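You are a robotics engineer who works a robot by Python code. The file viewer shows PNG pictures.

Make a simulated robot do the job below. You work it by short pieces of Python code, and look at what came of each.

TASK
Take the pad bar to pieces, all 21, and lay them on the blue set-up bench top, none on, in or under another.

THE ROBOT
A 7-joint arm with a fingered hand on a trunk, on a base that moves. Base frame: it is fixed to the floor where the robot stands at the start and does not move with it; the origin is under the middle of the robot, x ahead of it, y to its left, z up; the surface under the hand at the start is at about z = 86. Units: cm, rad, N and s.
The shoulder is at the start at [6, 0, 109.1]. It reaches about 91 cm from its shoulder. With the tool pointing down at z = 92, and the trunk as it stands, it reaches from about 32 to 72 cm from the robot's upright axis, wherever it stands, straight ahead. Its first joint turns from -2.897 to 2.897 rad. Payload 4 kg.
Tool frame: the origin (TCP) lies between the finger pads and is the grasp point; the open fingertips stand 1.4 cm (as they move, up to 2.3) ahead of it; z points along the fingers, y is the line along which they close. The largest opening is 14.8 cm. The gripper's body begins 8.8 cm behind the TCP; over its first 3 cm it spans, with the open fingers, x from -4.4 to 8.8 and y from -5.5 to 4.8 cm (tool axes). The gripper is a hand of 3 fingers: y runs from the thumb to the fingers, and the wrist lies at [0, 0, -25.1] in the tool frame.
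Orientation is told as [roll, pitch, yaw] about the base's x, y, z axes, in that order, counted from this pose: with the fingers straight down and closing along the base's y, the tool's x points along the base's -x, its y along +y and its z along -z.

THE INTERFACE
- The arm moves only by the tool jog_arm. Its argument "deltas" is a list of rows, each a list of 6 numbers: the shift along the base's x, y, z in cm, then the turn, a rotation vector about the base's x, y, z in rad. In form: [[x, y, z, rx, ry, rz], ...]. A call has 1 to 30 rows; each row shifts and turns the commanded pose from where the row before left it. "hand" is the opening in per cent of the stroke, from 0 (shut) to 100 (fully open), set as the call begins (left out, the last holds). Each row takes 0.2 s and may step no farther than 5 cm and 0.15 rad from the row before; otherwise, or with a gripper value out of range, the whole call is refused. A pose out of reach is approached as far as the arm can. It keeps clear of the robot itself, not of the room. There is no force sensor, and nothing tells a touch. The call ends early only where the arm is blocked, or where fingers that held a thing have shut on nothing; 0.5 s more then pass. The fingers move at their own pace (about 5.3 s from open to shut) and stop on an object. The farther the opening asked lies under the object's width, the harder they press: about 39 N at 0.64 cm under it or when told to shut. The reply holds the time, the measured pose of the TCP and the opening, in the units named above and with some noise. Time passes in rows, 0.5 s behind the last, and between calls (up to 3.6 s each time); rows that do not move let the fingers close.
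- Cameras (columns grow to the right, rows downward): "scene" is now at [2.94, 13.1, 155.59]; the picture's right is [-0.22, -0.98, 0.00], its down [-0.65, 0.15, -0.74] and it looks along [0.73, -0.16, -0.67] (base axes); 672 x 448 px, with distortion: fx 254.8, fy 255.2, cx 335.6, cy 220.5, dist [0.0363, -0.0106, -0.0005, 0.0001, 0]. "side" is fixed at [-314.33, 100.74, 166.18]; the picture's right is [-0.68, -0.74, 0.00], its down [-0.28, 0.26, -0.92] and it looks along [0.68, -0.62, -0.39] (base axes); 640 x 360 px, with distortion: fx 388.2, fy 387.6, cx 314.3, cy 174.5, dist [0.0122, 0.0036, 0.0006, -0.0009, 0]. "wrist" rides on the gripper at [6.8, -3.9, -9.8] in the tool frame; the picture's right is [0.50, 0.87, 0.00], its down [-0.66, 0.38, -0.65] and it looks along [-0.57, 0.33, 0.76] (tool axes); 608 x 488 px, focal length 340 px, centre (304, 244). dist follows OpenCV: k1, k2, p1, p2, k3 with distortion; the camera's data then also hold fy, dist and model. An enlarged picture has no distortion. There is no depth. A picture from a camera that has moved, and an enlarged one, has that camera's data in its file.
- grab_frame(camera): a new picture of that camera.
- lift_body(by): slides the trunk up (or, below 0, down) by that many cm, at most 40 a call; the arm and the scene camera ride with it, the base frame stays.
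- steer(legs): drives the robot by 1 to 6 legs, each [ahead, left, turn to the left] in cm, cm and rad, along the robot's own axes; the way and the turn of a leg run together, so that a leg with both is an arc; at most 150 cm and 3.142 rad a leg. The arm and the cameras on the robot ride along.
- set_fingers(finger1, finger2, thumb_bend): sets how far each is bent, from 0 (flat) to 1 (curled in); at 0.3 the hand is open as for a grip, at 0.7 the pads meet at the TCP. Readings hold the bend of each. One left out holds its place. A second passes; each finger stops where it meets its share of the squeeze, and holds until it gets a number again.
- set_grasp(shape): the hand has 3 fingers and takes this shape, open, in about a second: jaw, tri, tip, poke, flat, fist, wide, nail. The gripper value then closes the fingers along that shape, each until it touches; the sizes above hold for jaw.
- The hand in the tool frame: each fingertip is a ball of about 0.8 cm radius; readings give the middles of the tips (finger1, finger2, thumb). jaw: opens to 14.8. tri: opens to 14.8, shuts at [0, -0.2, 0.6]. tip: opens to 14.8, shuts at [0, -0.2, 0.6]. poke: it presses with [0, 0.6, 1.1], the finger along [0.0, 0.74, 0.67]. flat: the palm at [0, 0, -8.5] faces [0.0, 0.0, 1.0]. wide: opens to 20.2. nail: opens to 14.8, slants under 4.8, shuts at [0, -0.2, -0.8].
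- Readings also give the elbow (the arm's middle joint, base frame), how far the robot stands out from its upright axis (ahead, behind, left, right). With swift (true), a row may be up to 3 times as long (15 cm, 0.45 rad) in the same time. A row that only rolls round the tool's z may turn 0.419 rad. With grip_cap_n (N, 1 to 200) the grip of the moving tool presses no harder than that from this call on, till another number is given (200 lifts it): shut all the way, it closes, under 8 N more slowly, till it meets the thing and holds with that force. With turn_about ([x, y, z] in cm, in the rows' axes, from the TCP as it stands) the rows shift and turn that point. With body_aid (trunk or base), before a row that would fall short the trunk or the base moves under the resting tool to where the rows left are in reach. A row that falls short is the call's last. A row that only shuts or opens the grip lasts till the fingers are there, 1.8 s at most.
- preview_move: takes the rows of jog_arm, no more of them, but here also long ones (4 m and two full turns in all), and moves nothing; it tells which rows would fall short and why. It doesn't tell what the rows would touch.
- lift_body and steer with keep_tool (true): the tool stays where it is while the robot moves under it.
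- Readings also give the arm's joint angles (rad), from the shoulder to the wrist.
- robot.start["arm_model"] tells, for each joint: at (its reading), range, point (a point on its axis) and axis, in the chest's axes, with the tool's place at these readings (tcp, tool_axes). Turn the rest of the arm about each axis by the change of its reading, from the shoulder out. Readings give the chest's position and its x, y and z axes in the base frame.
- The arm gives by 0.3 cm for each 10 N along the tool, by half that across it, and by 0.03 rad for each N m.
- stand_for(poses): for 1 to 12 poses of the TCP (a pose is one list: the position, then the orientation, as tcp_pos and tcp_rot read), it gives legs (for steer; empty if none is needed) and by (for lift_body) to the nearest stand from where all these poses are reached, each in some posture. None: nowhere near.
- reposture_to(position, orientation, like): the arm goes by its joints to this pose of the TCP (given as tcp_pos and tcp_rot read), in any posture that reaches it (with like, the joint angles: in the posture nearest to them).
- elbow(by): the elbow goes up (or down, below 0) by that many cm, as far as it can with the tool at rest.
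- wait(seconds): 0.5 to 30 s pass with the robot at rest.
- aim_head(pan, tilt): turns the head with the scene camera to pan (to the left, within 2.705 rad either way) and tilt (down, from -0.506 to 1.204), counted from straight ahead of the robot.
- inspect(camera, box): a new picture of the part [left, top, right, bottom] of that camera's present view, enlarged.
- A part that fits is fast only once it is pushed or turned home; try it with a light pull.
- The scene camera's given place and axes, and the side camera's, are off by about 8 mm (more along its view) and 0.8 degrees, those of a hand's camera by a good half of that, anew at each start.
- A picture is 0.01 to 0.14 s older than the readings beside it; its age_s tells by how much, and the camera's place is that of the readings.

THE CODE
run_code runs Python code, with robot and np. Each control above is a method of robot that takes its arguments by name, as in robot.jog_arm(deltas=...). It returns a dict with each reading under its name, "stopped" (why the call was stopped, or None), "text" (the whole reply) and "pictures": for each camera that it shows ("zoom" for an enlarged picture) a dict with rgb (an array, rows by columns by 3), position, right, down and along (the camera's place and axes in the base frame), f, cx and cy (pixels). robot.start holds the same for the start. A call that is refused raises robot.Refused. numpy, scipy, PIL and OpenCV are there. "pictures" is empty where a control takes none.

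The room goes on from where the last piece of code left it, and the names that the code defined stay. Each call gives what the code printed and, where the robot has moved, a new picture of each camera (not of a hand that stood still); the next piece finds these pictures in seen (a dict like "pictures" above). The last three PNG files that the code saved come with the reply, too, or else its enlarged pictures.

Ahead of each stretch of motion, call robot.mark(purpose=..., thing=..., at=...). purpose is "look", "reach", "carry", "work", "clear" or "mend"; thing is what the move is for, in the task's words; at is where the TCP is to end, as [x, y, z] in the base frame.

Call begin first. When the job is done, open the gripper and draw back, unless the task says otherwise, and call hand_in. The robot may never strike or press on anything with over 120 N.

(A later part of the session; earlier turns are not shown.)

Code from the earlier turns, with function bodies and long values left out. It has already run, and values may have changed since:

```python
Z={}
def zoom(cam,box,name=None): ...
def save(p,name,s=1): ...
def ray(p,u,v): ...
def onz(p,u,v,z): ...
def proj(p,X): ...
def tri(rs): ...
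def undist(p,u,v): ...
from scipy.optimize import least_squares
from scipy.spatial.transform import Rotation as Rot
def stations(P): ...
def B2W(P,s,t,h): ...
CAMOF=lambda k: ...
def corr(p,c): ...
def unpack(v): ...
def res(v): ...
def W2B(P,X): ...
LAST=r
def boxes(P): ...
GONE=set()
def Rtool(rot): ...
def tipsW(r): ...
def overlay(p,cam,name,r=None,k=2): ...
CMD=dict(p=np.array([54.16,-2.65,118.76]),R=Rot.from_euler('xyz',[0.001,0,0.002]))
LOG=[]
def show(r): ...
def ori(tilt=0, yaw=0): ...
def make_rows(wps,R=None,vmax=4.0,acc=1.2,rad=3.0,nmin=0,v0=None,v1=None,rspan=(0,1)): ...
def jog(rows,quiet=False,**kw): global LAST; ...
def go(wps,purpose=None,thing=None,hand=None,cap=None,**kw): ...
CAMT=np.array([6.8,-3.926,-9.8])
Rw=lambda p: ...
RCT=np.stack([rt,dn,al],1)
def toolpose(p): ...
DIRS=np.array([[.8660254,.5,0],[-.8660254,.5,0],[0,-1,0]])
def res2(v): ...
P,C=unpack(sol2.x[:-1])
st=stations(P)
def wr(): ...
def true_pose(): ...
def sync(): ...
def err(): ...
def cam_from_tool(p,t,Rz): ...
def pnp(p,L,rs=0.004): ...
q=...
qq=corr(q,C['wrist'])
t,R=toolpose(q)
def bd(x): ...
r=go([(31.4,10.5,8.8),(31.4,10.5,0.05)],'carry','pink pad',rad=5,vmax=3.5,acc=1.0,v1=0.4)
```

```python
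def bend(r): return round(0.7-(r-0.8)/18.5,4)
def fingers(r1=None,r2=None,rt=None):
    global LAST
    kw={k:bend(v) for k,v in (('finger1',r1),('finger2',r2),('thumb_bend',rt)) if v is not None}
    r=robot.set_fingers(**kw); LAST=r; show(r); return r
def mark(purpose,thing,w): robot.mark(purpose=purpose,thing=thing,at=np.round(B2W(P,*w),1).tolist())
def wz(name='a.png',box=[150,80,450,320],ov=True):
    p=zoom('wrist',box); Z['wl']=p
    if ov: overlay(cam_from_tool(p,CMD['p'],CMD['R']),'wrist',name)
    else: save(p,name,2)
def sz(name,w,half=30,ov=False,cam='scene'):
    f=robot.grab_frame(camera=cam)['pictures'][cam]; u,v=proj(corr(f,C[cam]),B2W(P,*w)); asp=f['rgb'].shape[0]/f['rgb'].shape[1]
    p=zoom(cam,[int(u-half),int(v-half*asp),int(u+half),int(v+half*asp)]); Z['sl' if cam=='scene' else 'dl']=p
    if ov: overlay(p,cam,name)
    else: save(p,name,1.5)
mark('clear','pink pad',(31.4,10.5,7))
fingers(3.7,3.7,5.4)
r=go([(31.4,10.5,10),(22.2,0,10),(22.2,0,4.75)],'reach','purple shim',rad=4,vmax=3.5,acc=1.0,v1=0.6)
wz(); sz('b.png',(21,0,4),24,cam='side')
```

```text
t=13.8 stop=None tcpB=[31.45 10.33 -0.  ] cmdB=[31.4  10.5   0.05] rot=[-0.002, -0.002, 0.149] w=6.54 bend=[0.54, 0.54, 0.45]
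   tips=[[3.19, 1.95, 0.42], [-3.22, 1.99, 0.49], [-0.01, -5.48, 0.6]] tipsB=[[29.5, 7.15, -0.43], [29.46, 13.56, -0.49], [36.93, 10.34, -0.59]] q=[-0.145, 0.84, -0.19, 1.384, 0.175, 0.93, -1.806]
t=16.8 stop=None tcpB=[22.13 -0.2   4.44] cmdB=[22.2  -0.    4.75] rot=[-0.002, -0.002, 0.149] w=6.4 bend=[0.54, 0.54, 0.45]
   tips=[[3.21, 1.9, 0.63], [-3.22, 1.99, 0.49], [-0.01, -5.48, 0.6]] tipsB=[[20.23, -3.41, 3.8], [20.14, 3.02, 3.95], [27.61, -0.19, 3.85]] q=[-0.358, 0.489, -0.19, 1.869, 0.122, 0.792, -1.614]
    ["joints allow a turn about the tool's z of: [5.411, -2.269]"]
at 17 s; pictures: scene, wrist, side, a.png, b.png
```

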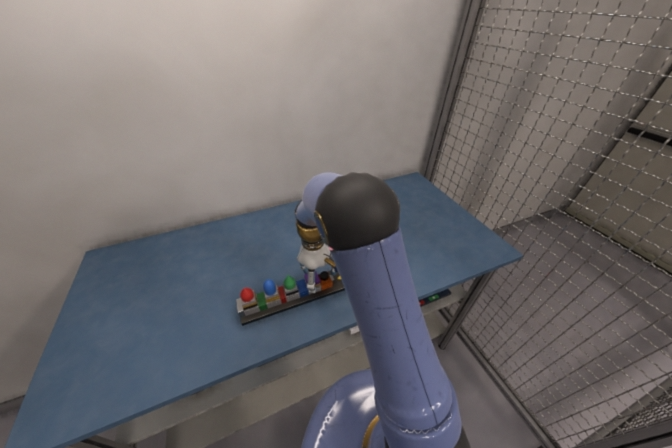

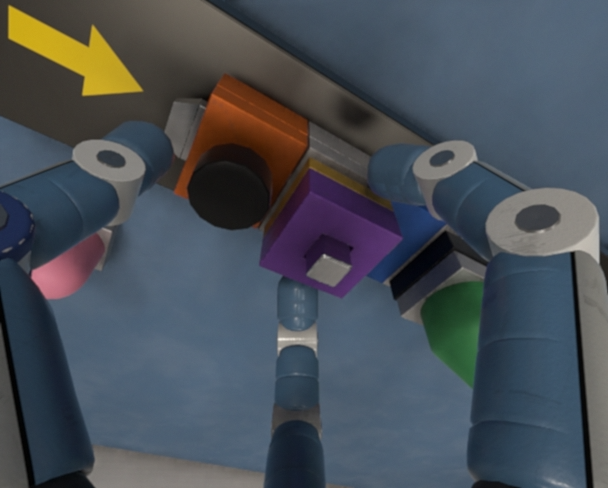

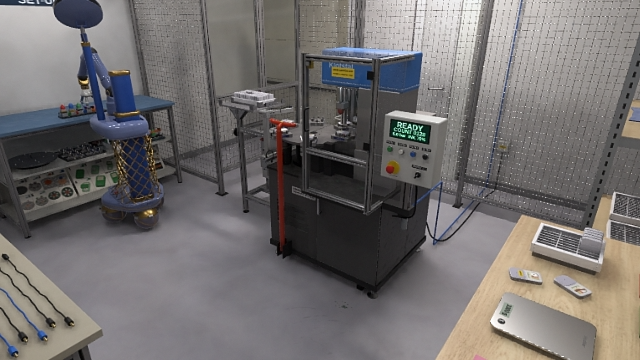

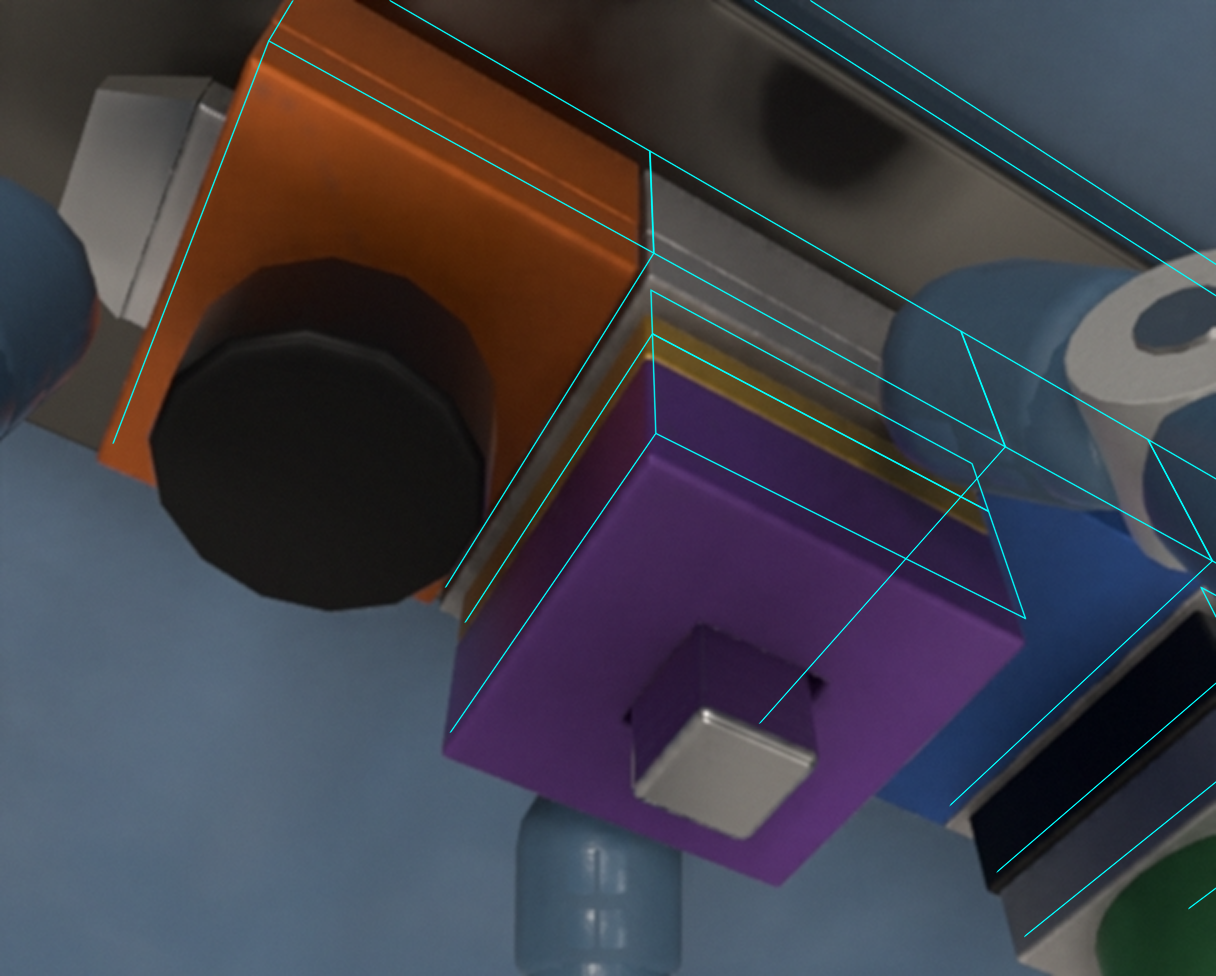

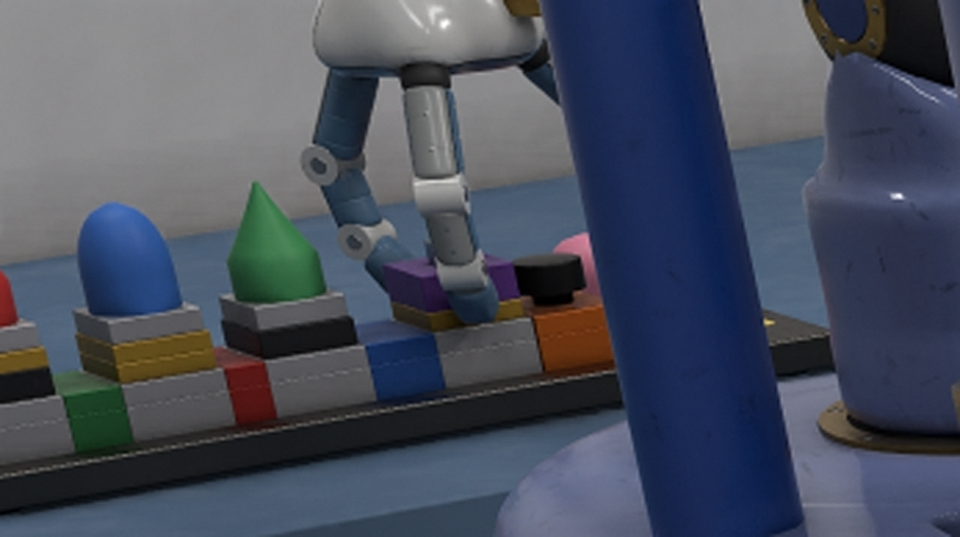

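```python
q=pnp(Z['wl'],[("e,W,H",98,461),("e,-W,H",252,57),("o,-W,H",640,270),("o,-W,0",638,165),("b,W,H",945,826),("m3+S,S,H+tk",987,890),("m3+Q,Q,H+tk+tq",1017,959)])
err()
for c,r in LOG: print(W2B(P,r['tcp_pos'])-W2B(P,c), r['chest position'])
```

```text
pnp B [22.13 -0.11  4.53] err [-0.07 -0.11 -0.22] [-0.0033, 0.0006, 0.0005] rms 0.7
   true B [22.14 -0.27  4.59] err [-0.06 -0.27 -0.16] [-0.0005, -0.0041, -0.0017]
[-0.09  0.09  0.08] [8.71, 8.9, 109.11]
[-0.03 -0.17 -0.09] [8.71, 8.91, 109.13]
[-0.02 -0.18 -0.08] [8.71, 8.9, 109.13]
[-0.01 -0.03 -0.05] [8.69, 8.89, 109.13]
[ 0.04 -0.12 -0.07] [8.71, 8.9, 109.1]
[-0.07 -0.2  -0.31] [8.71, 8.9, 109.09]
at 17 s; pictures: none, as the robot has not moved
```

```python
def shift(d): CMD['p']=B2W(P,*(W2B(P,CMD['p'])+np.array(d)))
def here(): return W2B(P,CMD['p'])
shift([-0.07,-0.11,-0.22])
fingers(2.3,2.3); wz('a.png',ov=False)
s,t,h=here()
r=go([(s,t,h+3.6)],'work','purple shim',vmax=0.9,acc=0.3)
wz('b.png',ov=False); sz('c.png',(21,0,5),24,cam='side')
```

```text
t=18.0 stop=None tcpB=[22.06 -0.23  4.56] cmdB=[22.13 -0.11  4.53] rot=[-0.002, -0.002, 0.149] w=5.59 bend=[0.59, 0.59, 0.45]
   tips=[[2.49, 1.25, 0.66], [-2.45, 1.29, 0.67], [-0.01, -5.48, 0.6]] tipsB=[[20.81, -2.72, 3.89], [20.77, 2.22, 3.89], [27.54, -0.22, 3.97]] q=[-0.358, 0.487, -0.19, 1.869, 0.124, 0.791, -1.614]
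t=19.9 stop=None tcpB=[22.06 -0.21  8.31] cmdB=[22.13 -0.11  8.13] rot=[-0.002, -0.002, 0.149] w=5.64 bend=[0.59, 0.59, 0.45]
   tips=[[2.39, 1.3, 0.76], [-2.57, 1.37, 0.73], [-0.01, -5.48, 0.6]] tipsB=[[20.76, -2.59, 7.54], [20.69, 2.37, 7.58], [27.54, -0.2, 7.72]] q=[-0.361, 0.426, -0.194, 1.829, 0.101, 0.89, -1.597]
    ["joints allow a turn about the tool's z of: [5.411, -2.269]"]
at 20 s; pictures: scene, wrist, side, a.png, b.png, c.png
```

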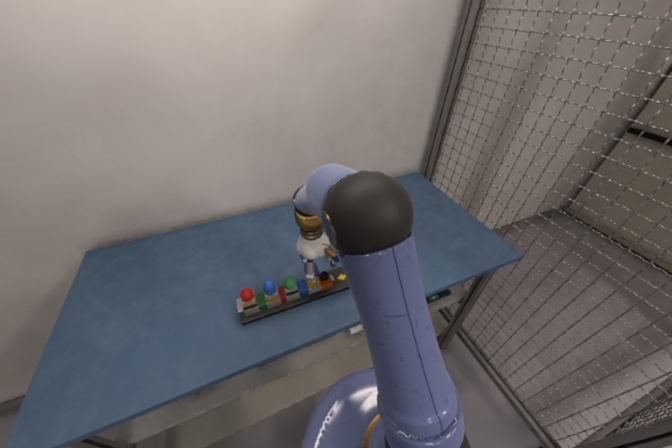

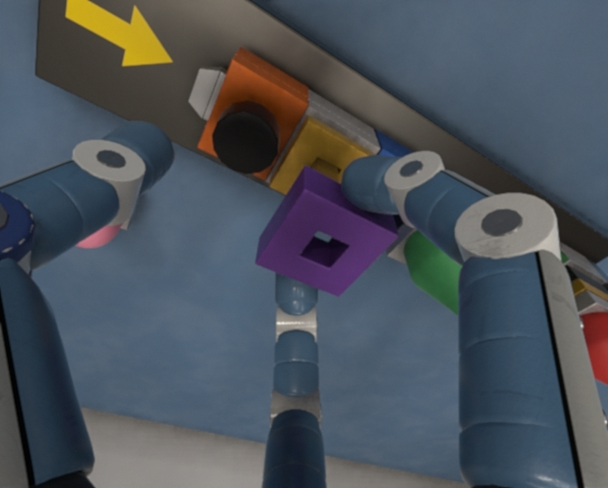

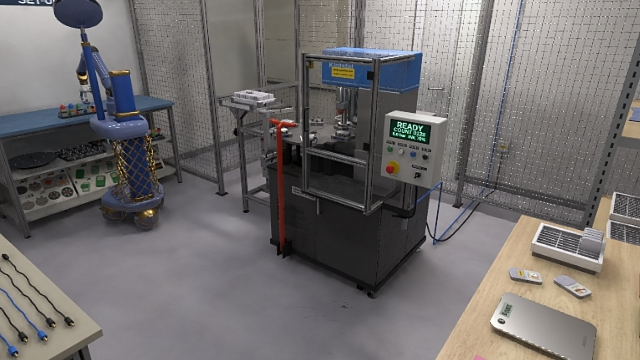

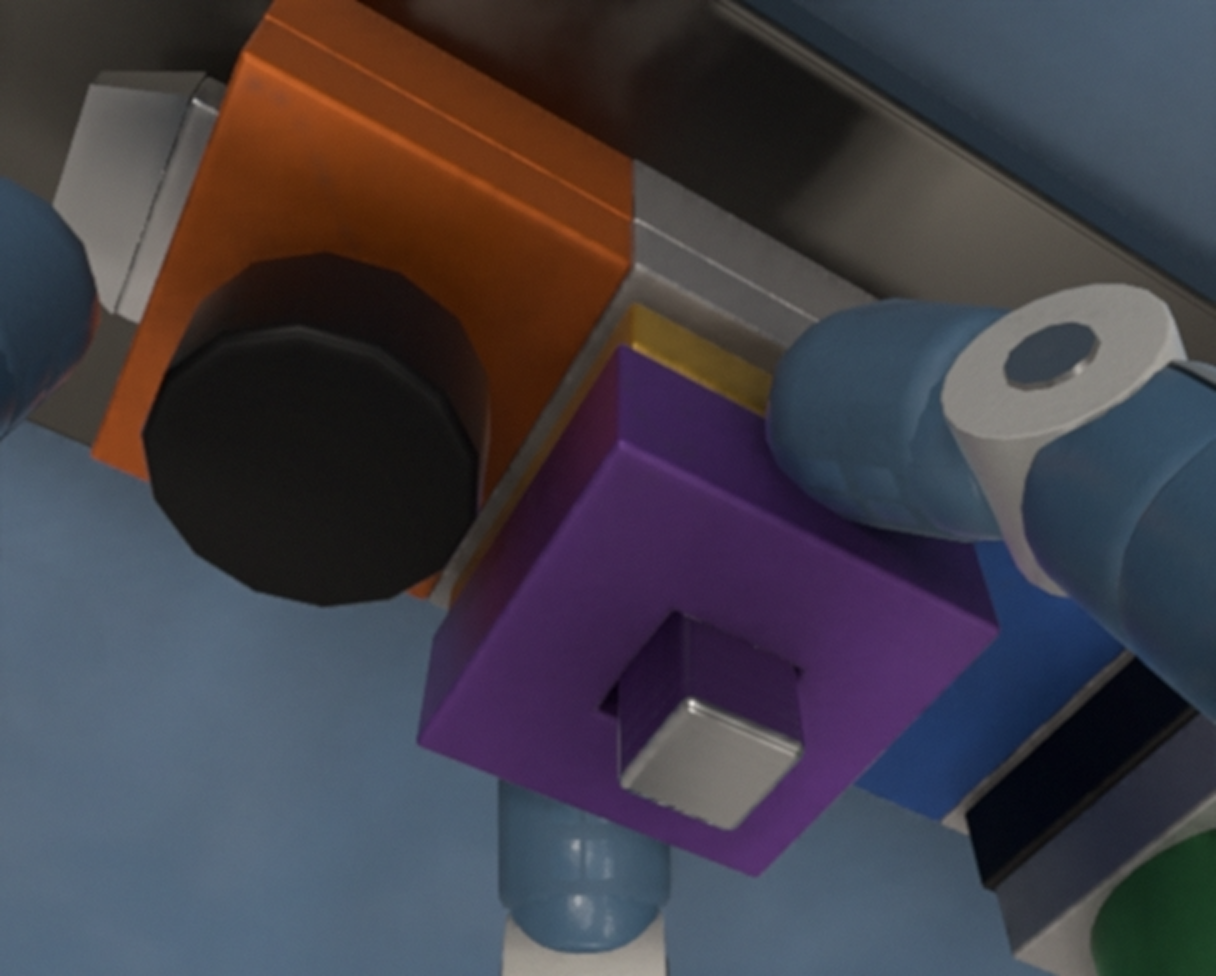

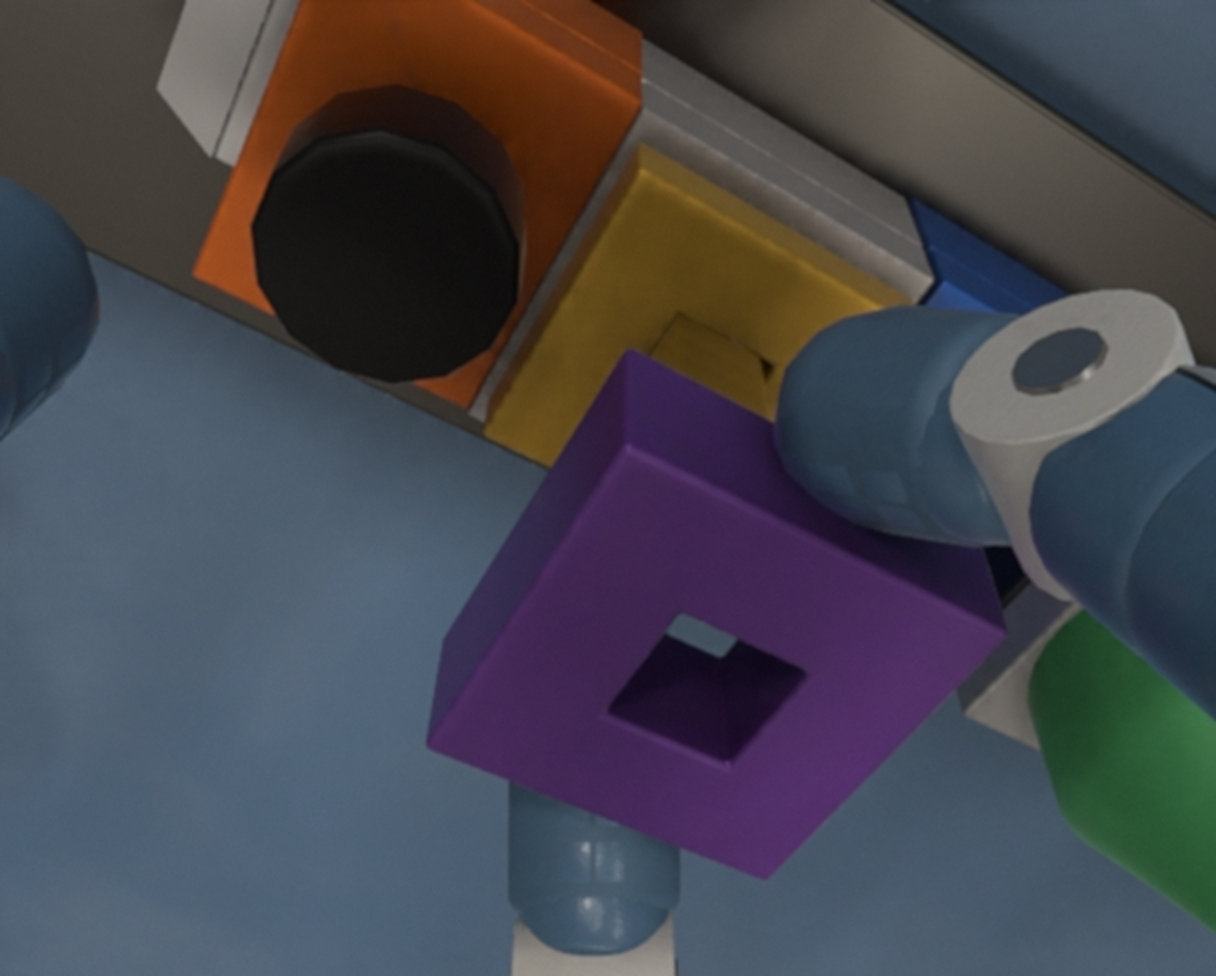

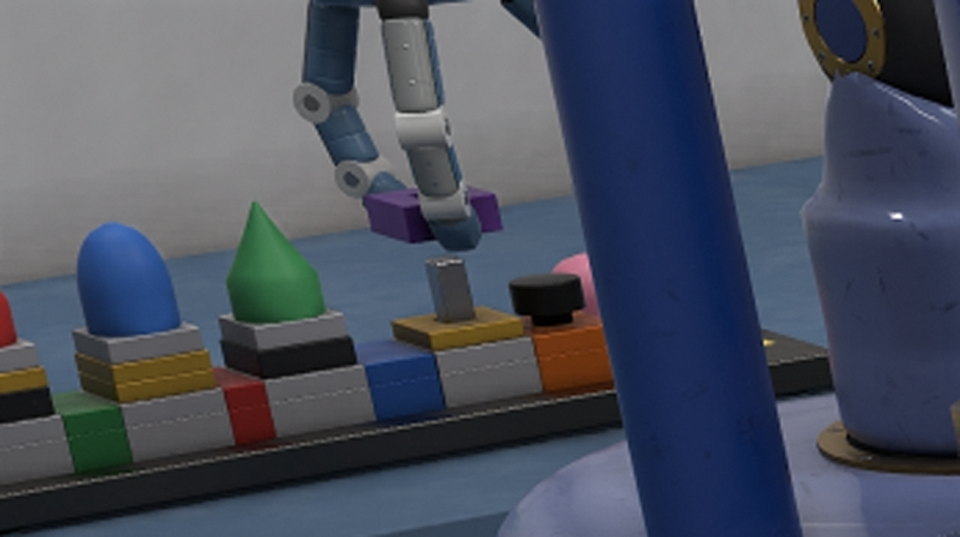

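```python
GONE.add('sh41')
q=corr(Z['w2'],C['wrist']); t_,R_=toolpose(Z['w2'])
for u,v in [(1097,435),(900,314)]:
    o,d=ray(q,u/2,v/2); o=R_.T@(o-t_); d=R_.T@d; n=np.array([.5,-.866,0]); X=o+d*(1.0-o@n)/(d@n); print('knuckle r,z',X@DIRS[0],X[2])
r=go([(27.4,-9.3,8.3),(27.4,-9.3,0.05)],'carry','purple shim',rad=4.5,vmax=3.5,acc=1.0,v1=0.4)
wz('a.png',ov=False)
mark('clear','purple shim',(27.4,-9.3,4))
fingers(3.7,3.7)
wz('b.png',ov=False)
r=go([(27.4,-9.3,8.8),(22.15,0,8.8),(22.15,0,4.6)],'reach','yellow shim',rad=3.5,vmax=3.5,acc=1.0,v1=0.6)
wz('c.png')
```

```text
knuckle r,z 5.995378102473932 -4.366474632998462
knuckle r,z 5.219487854665834 -1.2854529899411578
t=22.4 stop=None tcpB=[27.42 -9.31  0.29] cmdB=[27.4  -9.3   0.05] rot=[-0.002, -0.002, 0.149] w=5.64 bend=[0.59, 0.59, 0.45]
   tips=[[2.39, 1.3, 0.76], [-2.57, 1.37, 0.73], [-0.01, -5.48, 0.6]] tipsB=[[26.12, -11.69, -0.48], [26.05, -6.73, -0.44], [32.9, -9.3, -0.3]] q=[-0.23, 0.387, -0.182, 2.232, 0.133, 0.527, -1.77]
    ["joints allow a turn about the tool's z of: [5.76, -2.443]"]
t=23.3 stop=None tcpB=[27.42 -9.33  0.33] cmdB=[27.4  -9.3   0.05] rot=[-0.002, -0.002, 0.149] w=6.39 bend=[0.54, 0.54, 0.45]
   tips=[[3.15, 1.77, 0.59], [-3.21, 1.96, 0.57], [-0.01, -5.48, 0.6]] tipsB=[[25.65, -12.47, -0.27], [25.46, -6.11, -0.24], [32.9, -9.32, -0.26]] q=[-0.23, 0.387, -0.182, 2.234, 0.133, 0.527, -1.77]
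t=25.9 stop=None tcpB=[22.04 -0.04  4.83] cmdB=[22.15 -0.    4.6 ] rot=[-0.002, -0.002, 0.149] w=6.4 bend=[0.54, 0.54, 0.45]
   tips=[[3.15, 1.77, 0.59], [-3.21, 1.96, 0.57], [-0.01, -5.48, 0.6]] tipsB=[[20.27, -3.19, 4.23], [20.08, 3.17, 4.26], [27.52, -0.03, 4.24]] q=[-0.358, 0.485, -0.187, 1.859, 0.119, 0.805, -1.607]
    ["joints allow a turn about the tool's z of: [5.411, -2.269]"]
at 26 s; pictures: scene, wrist, side, a.png, b.png, c.png
```

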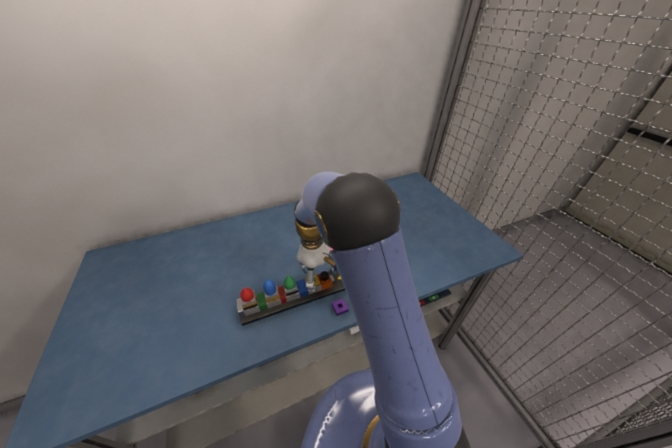

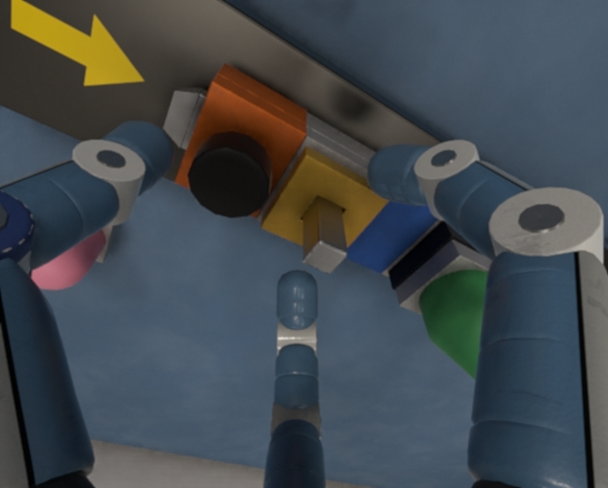

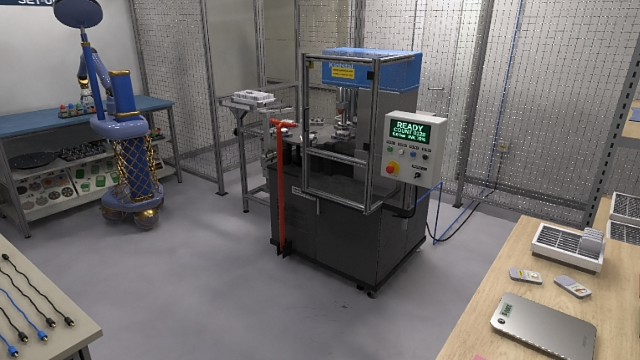

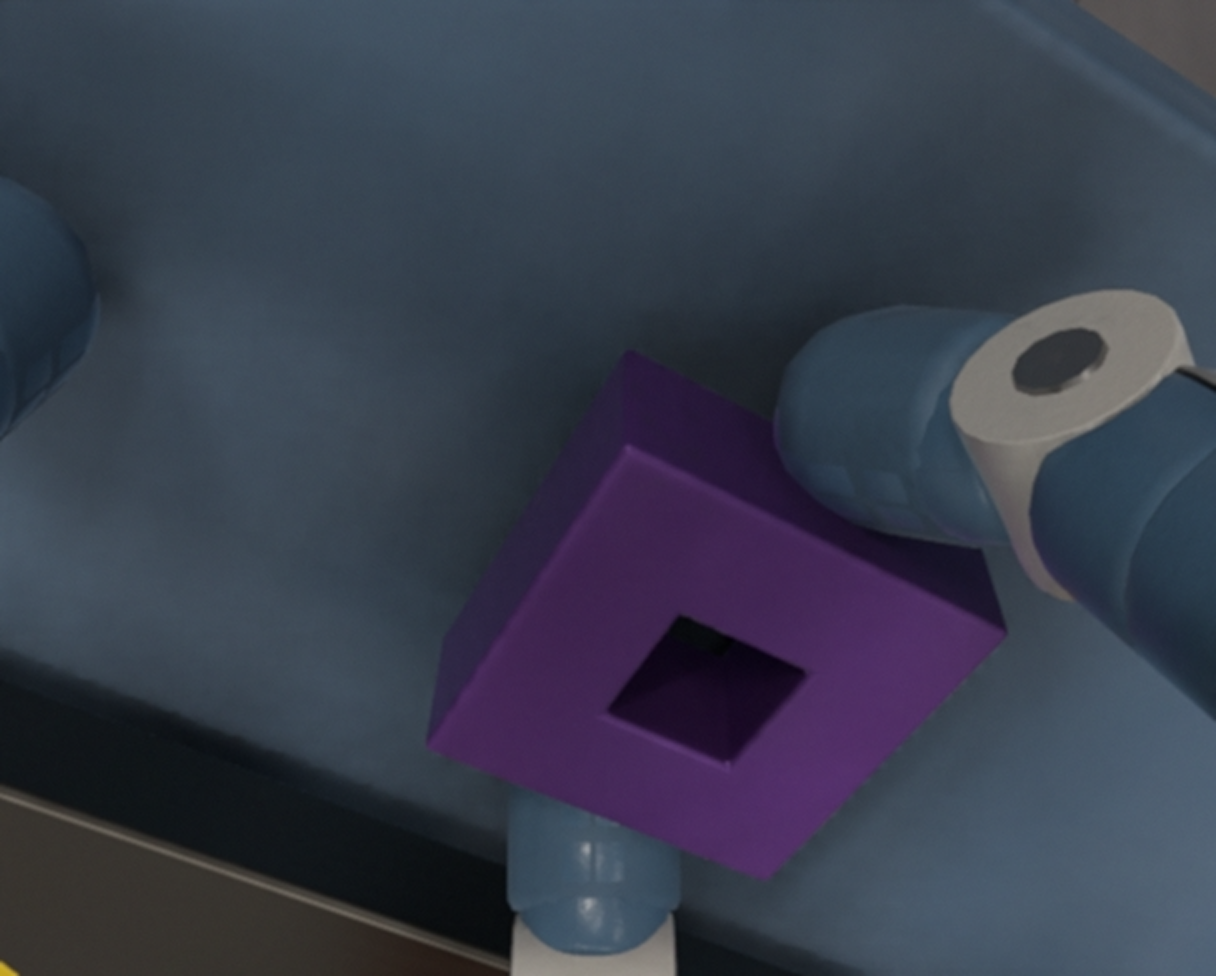

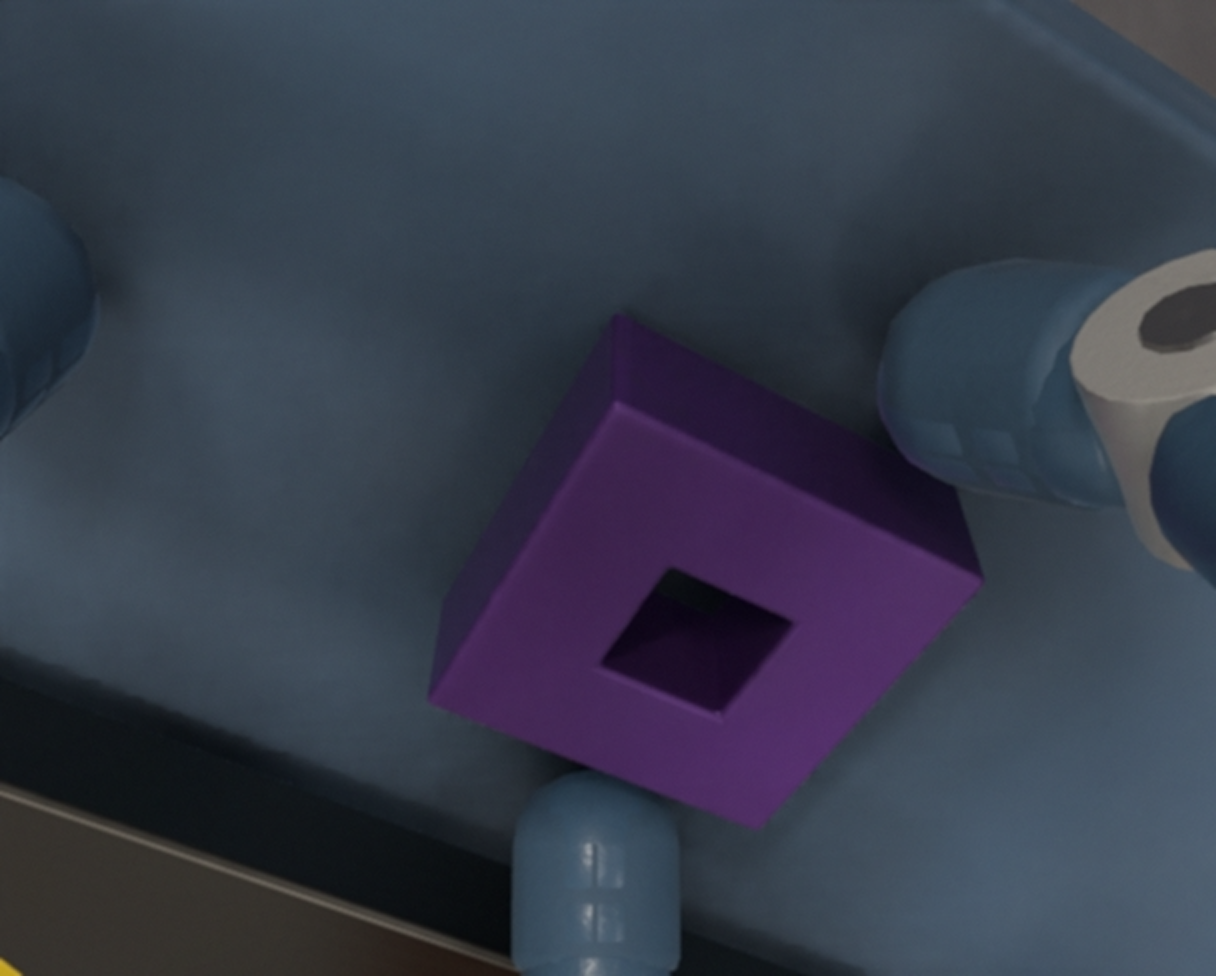

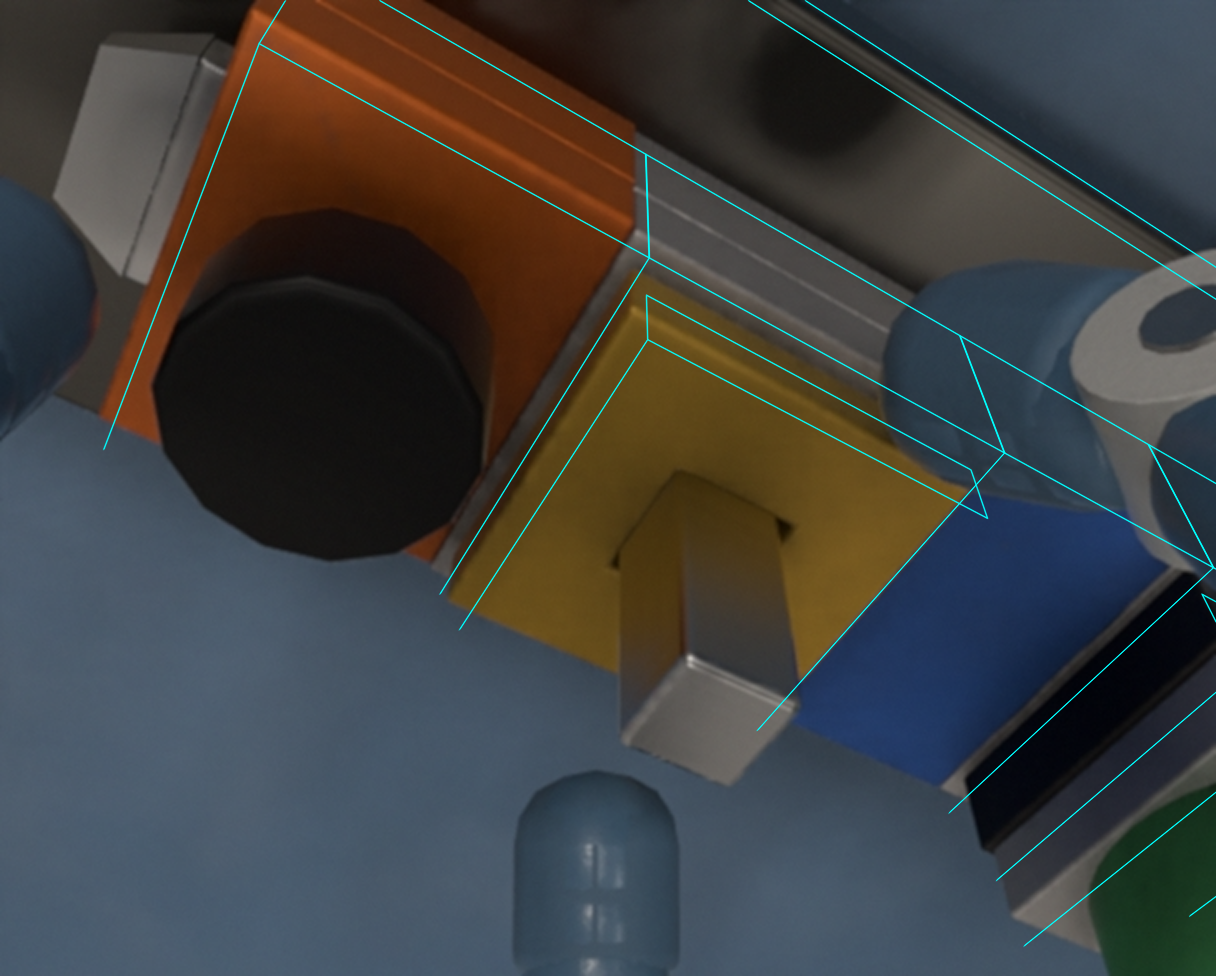

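```python
q=pnp(Z['wl'],[("e,W,H",99,416),("e,-W,H",252,12),("o,-W,H",637,228),("o,-W,0",635,128),("b,W,H",942,787),("m3+S,S,H+tk",983,850),("m3+Q,Q,H+tk+tq",1010,916)])
err()
qq=corr(q,C['wrist'])
for u,v in [(632,308),(447,598)]: print('shim corner',W2B(P,onz(qq,u/2,v/2,P['z']+P['H']+P['ty'])))
for u,v in [(690,655),(622,741),(730,787),(800,705)]: print('post',W2B(P,onz(qq,u/2,v/2,P['z']+5.7)))
```

```text
pnp B [21.99  0.07  4.92] err [-0.16  0.07  0.32] [-0.0018, -0.0011, 0.0005] rms 0.71
   true B [22.12 -0.09  4.98] err [-0.03 -0.09  0.38] [-0.0005, -0.0047, -0.001]
shim corner [22.69 -1.84  3.21]
shim corner [22.7   1.88  3.21]
post [21.37 -0.5   5.7 ]
post [21.36  0.63  5.7 ]
post [20.24  0.64  5.7 ]
post [20.27 -0.49  5.7 ]
at 26 s; pictures: none, as the robot has not moved
```

```python
BIAS=np.array([0.06,-0.19,0.06])
def est(): return W2B(P,toolpose(wr())[0])-BIAS
def resync(v=True):
    e=est()-here(); shift(e)
    if v: print('   at',here(),'off by',e)
    return here()
resync()
r=go([(22.2,0,3.75)],'reach','yellow shim',acc=0.4); s,t,h=resync()
fingers(2.3,2.3); wz('a.png',ov=False)
r=go([(s,t,h+4.3)],'work','yellow shim',vmax=1.0,acc=0.3); resync()
wz('b.png',ov=False); sz('c.png',(21,0,5),24,cam='side')
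```

```text
at [22.06  0.1   4.92] off by [-0.09  0.1   0.32]
t=27.0 stop=None tcpB=[22.27 -0.24  3.46] cmdB=[22.2  -0.    3.75] rot=[-0.002, -0.002, 0.149] w=6.4 bend=[0.54, 0.54, 0.45]
   tips=[[3.15, 1.77, 0.59], [-3.21, 1.96, 0.57], [-0.01, -5.48, 0.6]] tipsB=[[20.5, -3.39, 2.86], [20.31, 2.97, 2.89], [27.75, -0.23, 2.87]] q=[-0.346, 0.508, -0.182, 1.876, 0.124, 0.766, -1.62]
    ["joints allow a turn about the tool's z of: [5.411, -2.269]"]
   at [22.32 -0.12  3.52] off by [ 0.12 -0.12 -0.23]
t=28.0 stop=None tcpB=[22.24 -0.25  3.7 ] cmdB=[22.32 -0.12  3.52] rot=[-0.001, -0.002, 0.149] w=5.89 bend=[0.57, 0.57, 0.45]
   tips=[[2.72, 1.49, 0.82], [-2.62, 1.51, 0.69], [-0.01, -5.48, 0.6]] tipsB=[[20.75, -2.97, 2.87], [20.73, 2.37, 3.01], [27.72, -0.24, 3.1]] q=[-0.346, 0.506, -0.18, 1.874, 0.126, 0.768, -1.621]
t=29.8 stop=None tcpB=[22.29 -0.23  7.79] cmdB=[22.32 -0.12  7.82] rot=[-0.002, -0.004, 0.149] w=5.77 bend=[0.58, 0.59, 0.45]
   tips=[[2.6, 1.38, 0.75], [-2.57, 1.38, 0.7], [-0.01, -5.48, 0.6]] tipsB=[[20.92, -2.83, 7.02], [20.92, 2.34, 7.1], [27.78, -0.22, 7.2]] q=[-0.353, 0.428, -0.187, 1.845, 0.098, 0.873, -1.597]
    ["joints allow a turn about the tool's z of: [5.411, -2.269]"]
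   at [22.14 -0.21  7.78] off by [-0.18 -0.09 -0.03]
at 30 s; pictures: scene, wrist, side, a.png, b.png, c.png
```

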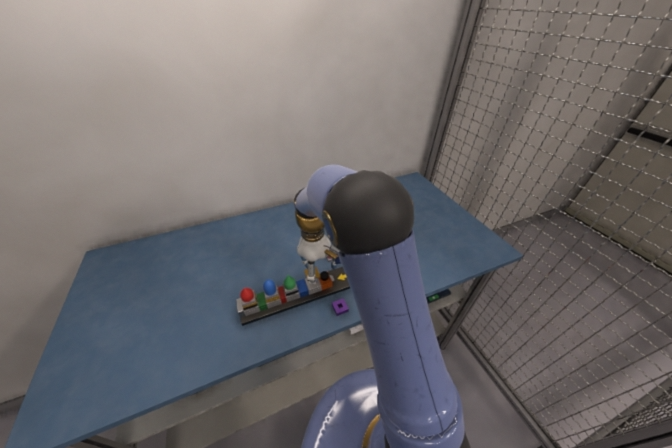

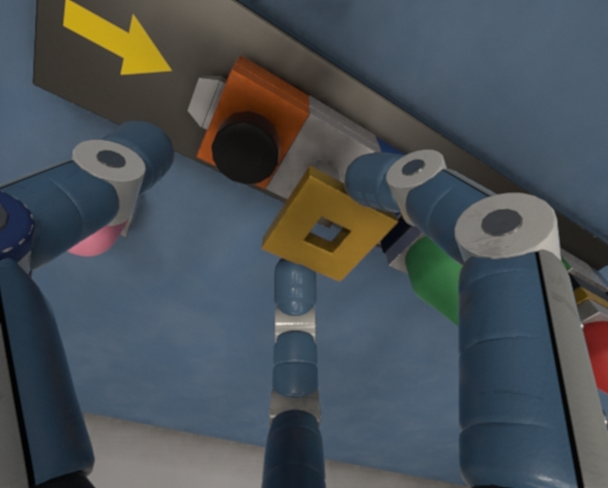

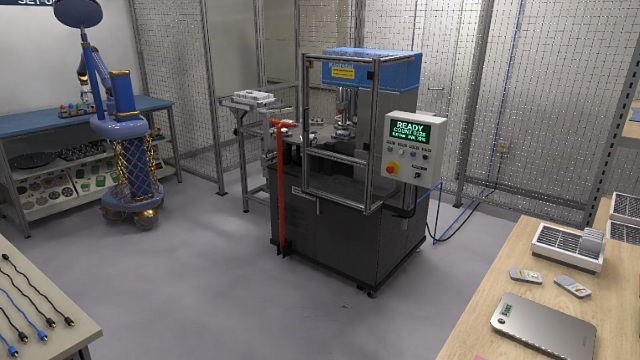

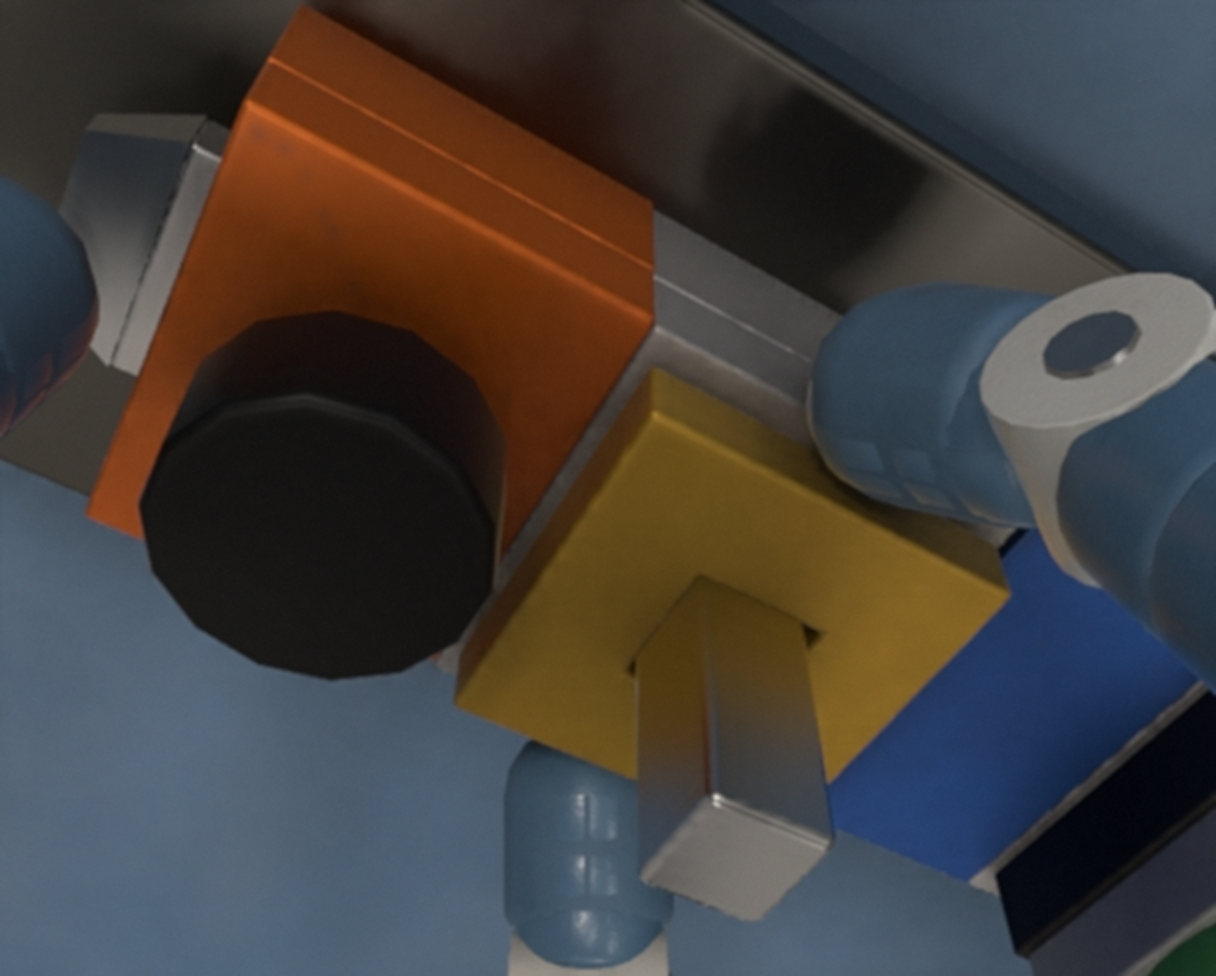

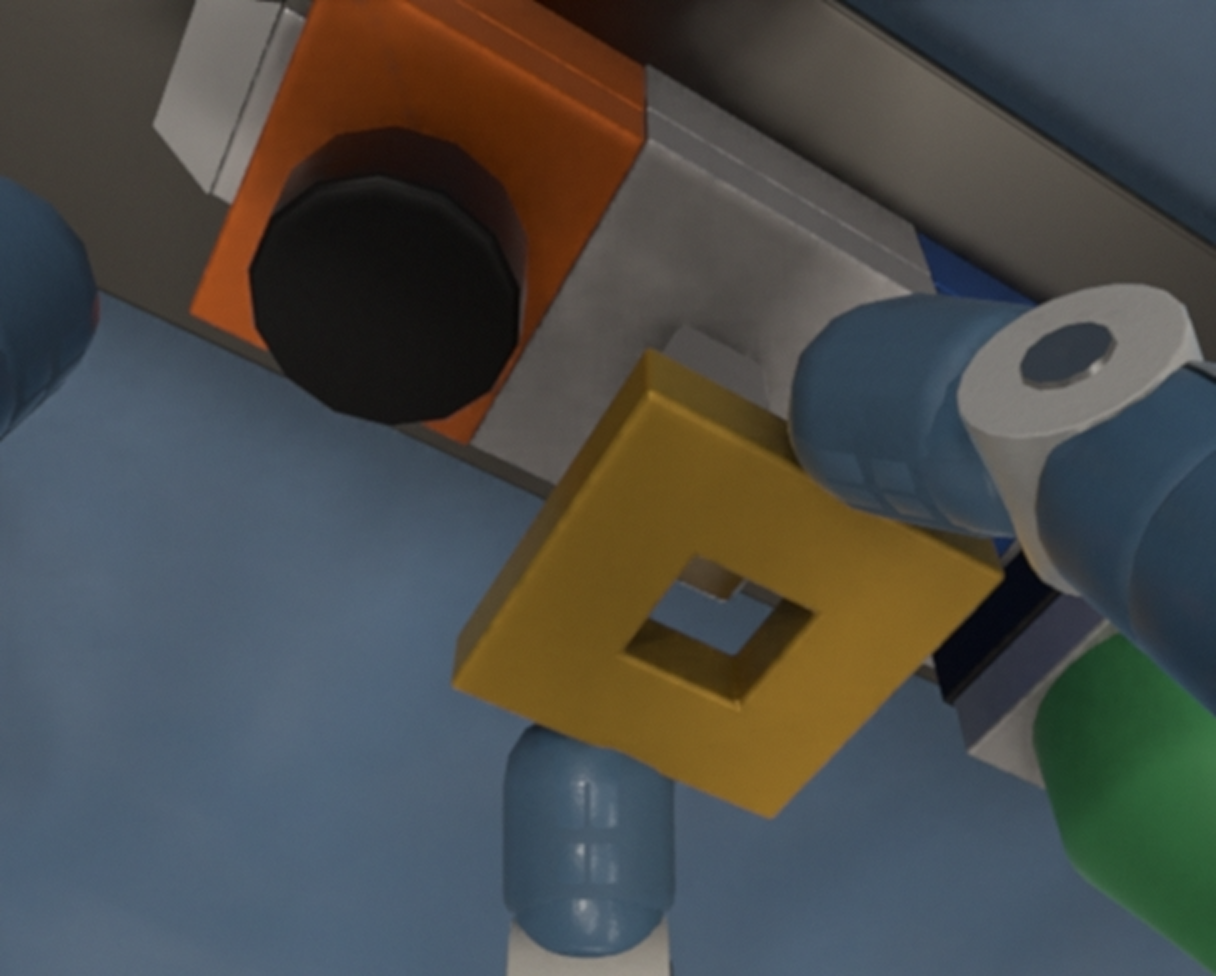

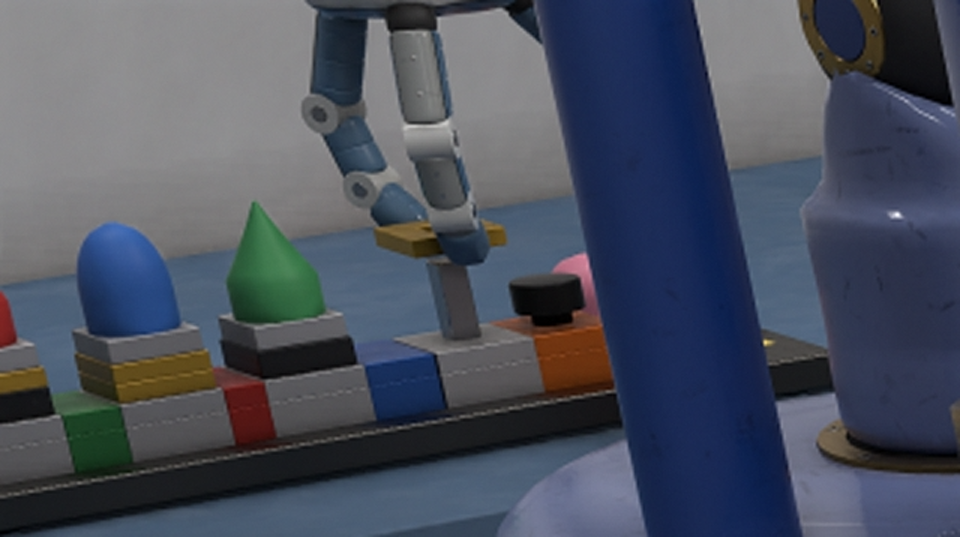

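```python
GONE.add('sh40'); shift([0.12,0.11,0.07])
def resync(g=0.3):
    E=est(); e=E-here(); shift(g*e); print('   est',E,'off by',e); return here()
r=go([(22.6,-0.4,9.0),(35,-9.3,8.3),(35,-9.3,-0.05)],'carry','yellow shim',rad=4.5,vmax=3.5,acc=1.0,v1=0.4); resync()
wz('a.png',ov=False)
mark('clear','yellow shim',(35,-9.3,4))
fingers(3.7,3.7)
KS=24.63
r=go([(35,-9.3,8.3),(KS,0,8.3),(KS,0,4.35)],'reach','black knob',hand=30,rad=3.5,vmax=3.5,acc=1.0,v1=0.6); resync()
wz('b.png'); sz('c.png',(23,0,4),20,cam='side')
```

```text
t=32.9 stop=None tcpB=[34.93 -9.59  0.05] cmdB=[35.   -9.3  -0.05] rot=[0.002, -0.001, 0.15] w=5.77 bend=[0.58, 0.58, 0.45]
   tips=[[2.53, 1.47, 0.77], [-2.57, 1.38, 0.7], [-0.01, -5.48, 0.6]] tipsB=[[33.46, -12.12, -0.72], [33.55, -7.02, -0.65], [40.41, -9.57, -0.56]] q=[-0.075, 0.424, -0.246, 2.185, 0.197, 0.552, -2.033]
    ["joints allow a turn about the tool's z of: [5.934, -2.094]"]
   est [35.01 -9.31  0.03] off by [ 0.01 -0.01  0.08]
t=34.2 stop=None tcpB=[34.9  -9.46  0.25] cmdB=[35.   -9.3  -0.03] rot=[0.003, -0.006, 0.147] w=6.6 bend=[0.52, 0.52, 0.45]
   tips=[[3.47, 2.01, 0.83], [-3.6, 1.9, 0.8], [-0.01, -5.48, 0.6]] tipsB=[[32.88, -12.92, -0.6], [33.01, -5.85, -0.53], [40.38, -9.46, -0.37]] q=[-0.072, 0.421, -0.244, 2.187, 0.201, 0.55, -2.039]
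t=37.0 stop=None tcpB=[24.71  0.04  4.12] cmdB=[24.63 -0.    4.35] rot=[-0.001, -0.004, 0.148] w=4.44 bend=[0.58, 0.58, 0.58]
   tips=[[2.61, 1.58, 0.62], [-2.56, 1.58, 0.52], [0.03, -2.97, 0.65]] tipsB=[[23.13, -2.56, 3.49], [23.14, 2.61, 3.61], [27.68, 0.01, 3.47]] q=[-0.321, 0.503, -0.218, 1.861, 0.145, 0.791, -1.691]
    ["joints allow a turn about the tool's z of: [5.411, -2.269]"]
   est [24.77  0.25  4.2 ] off by [ 0.14  0.25 -0.15]
at 37 s; pictures: scene, wrist, side, a.png, b.png, c.png
```

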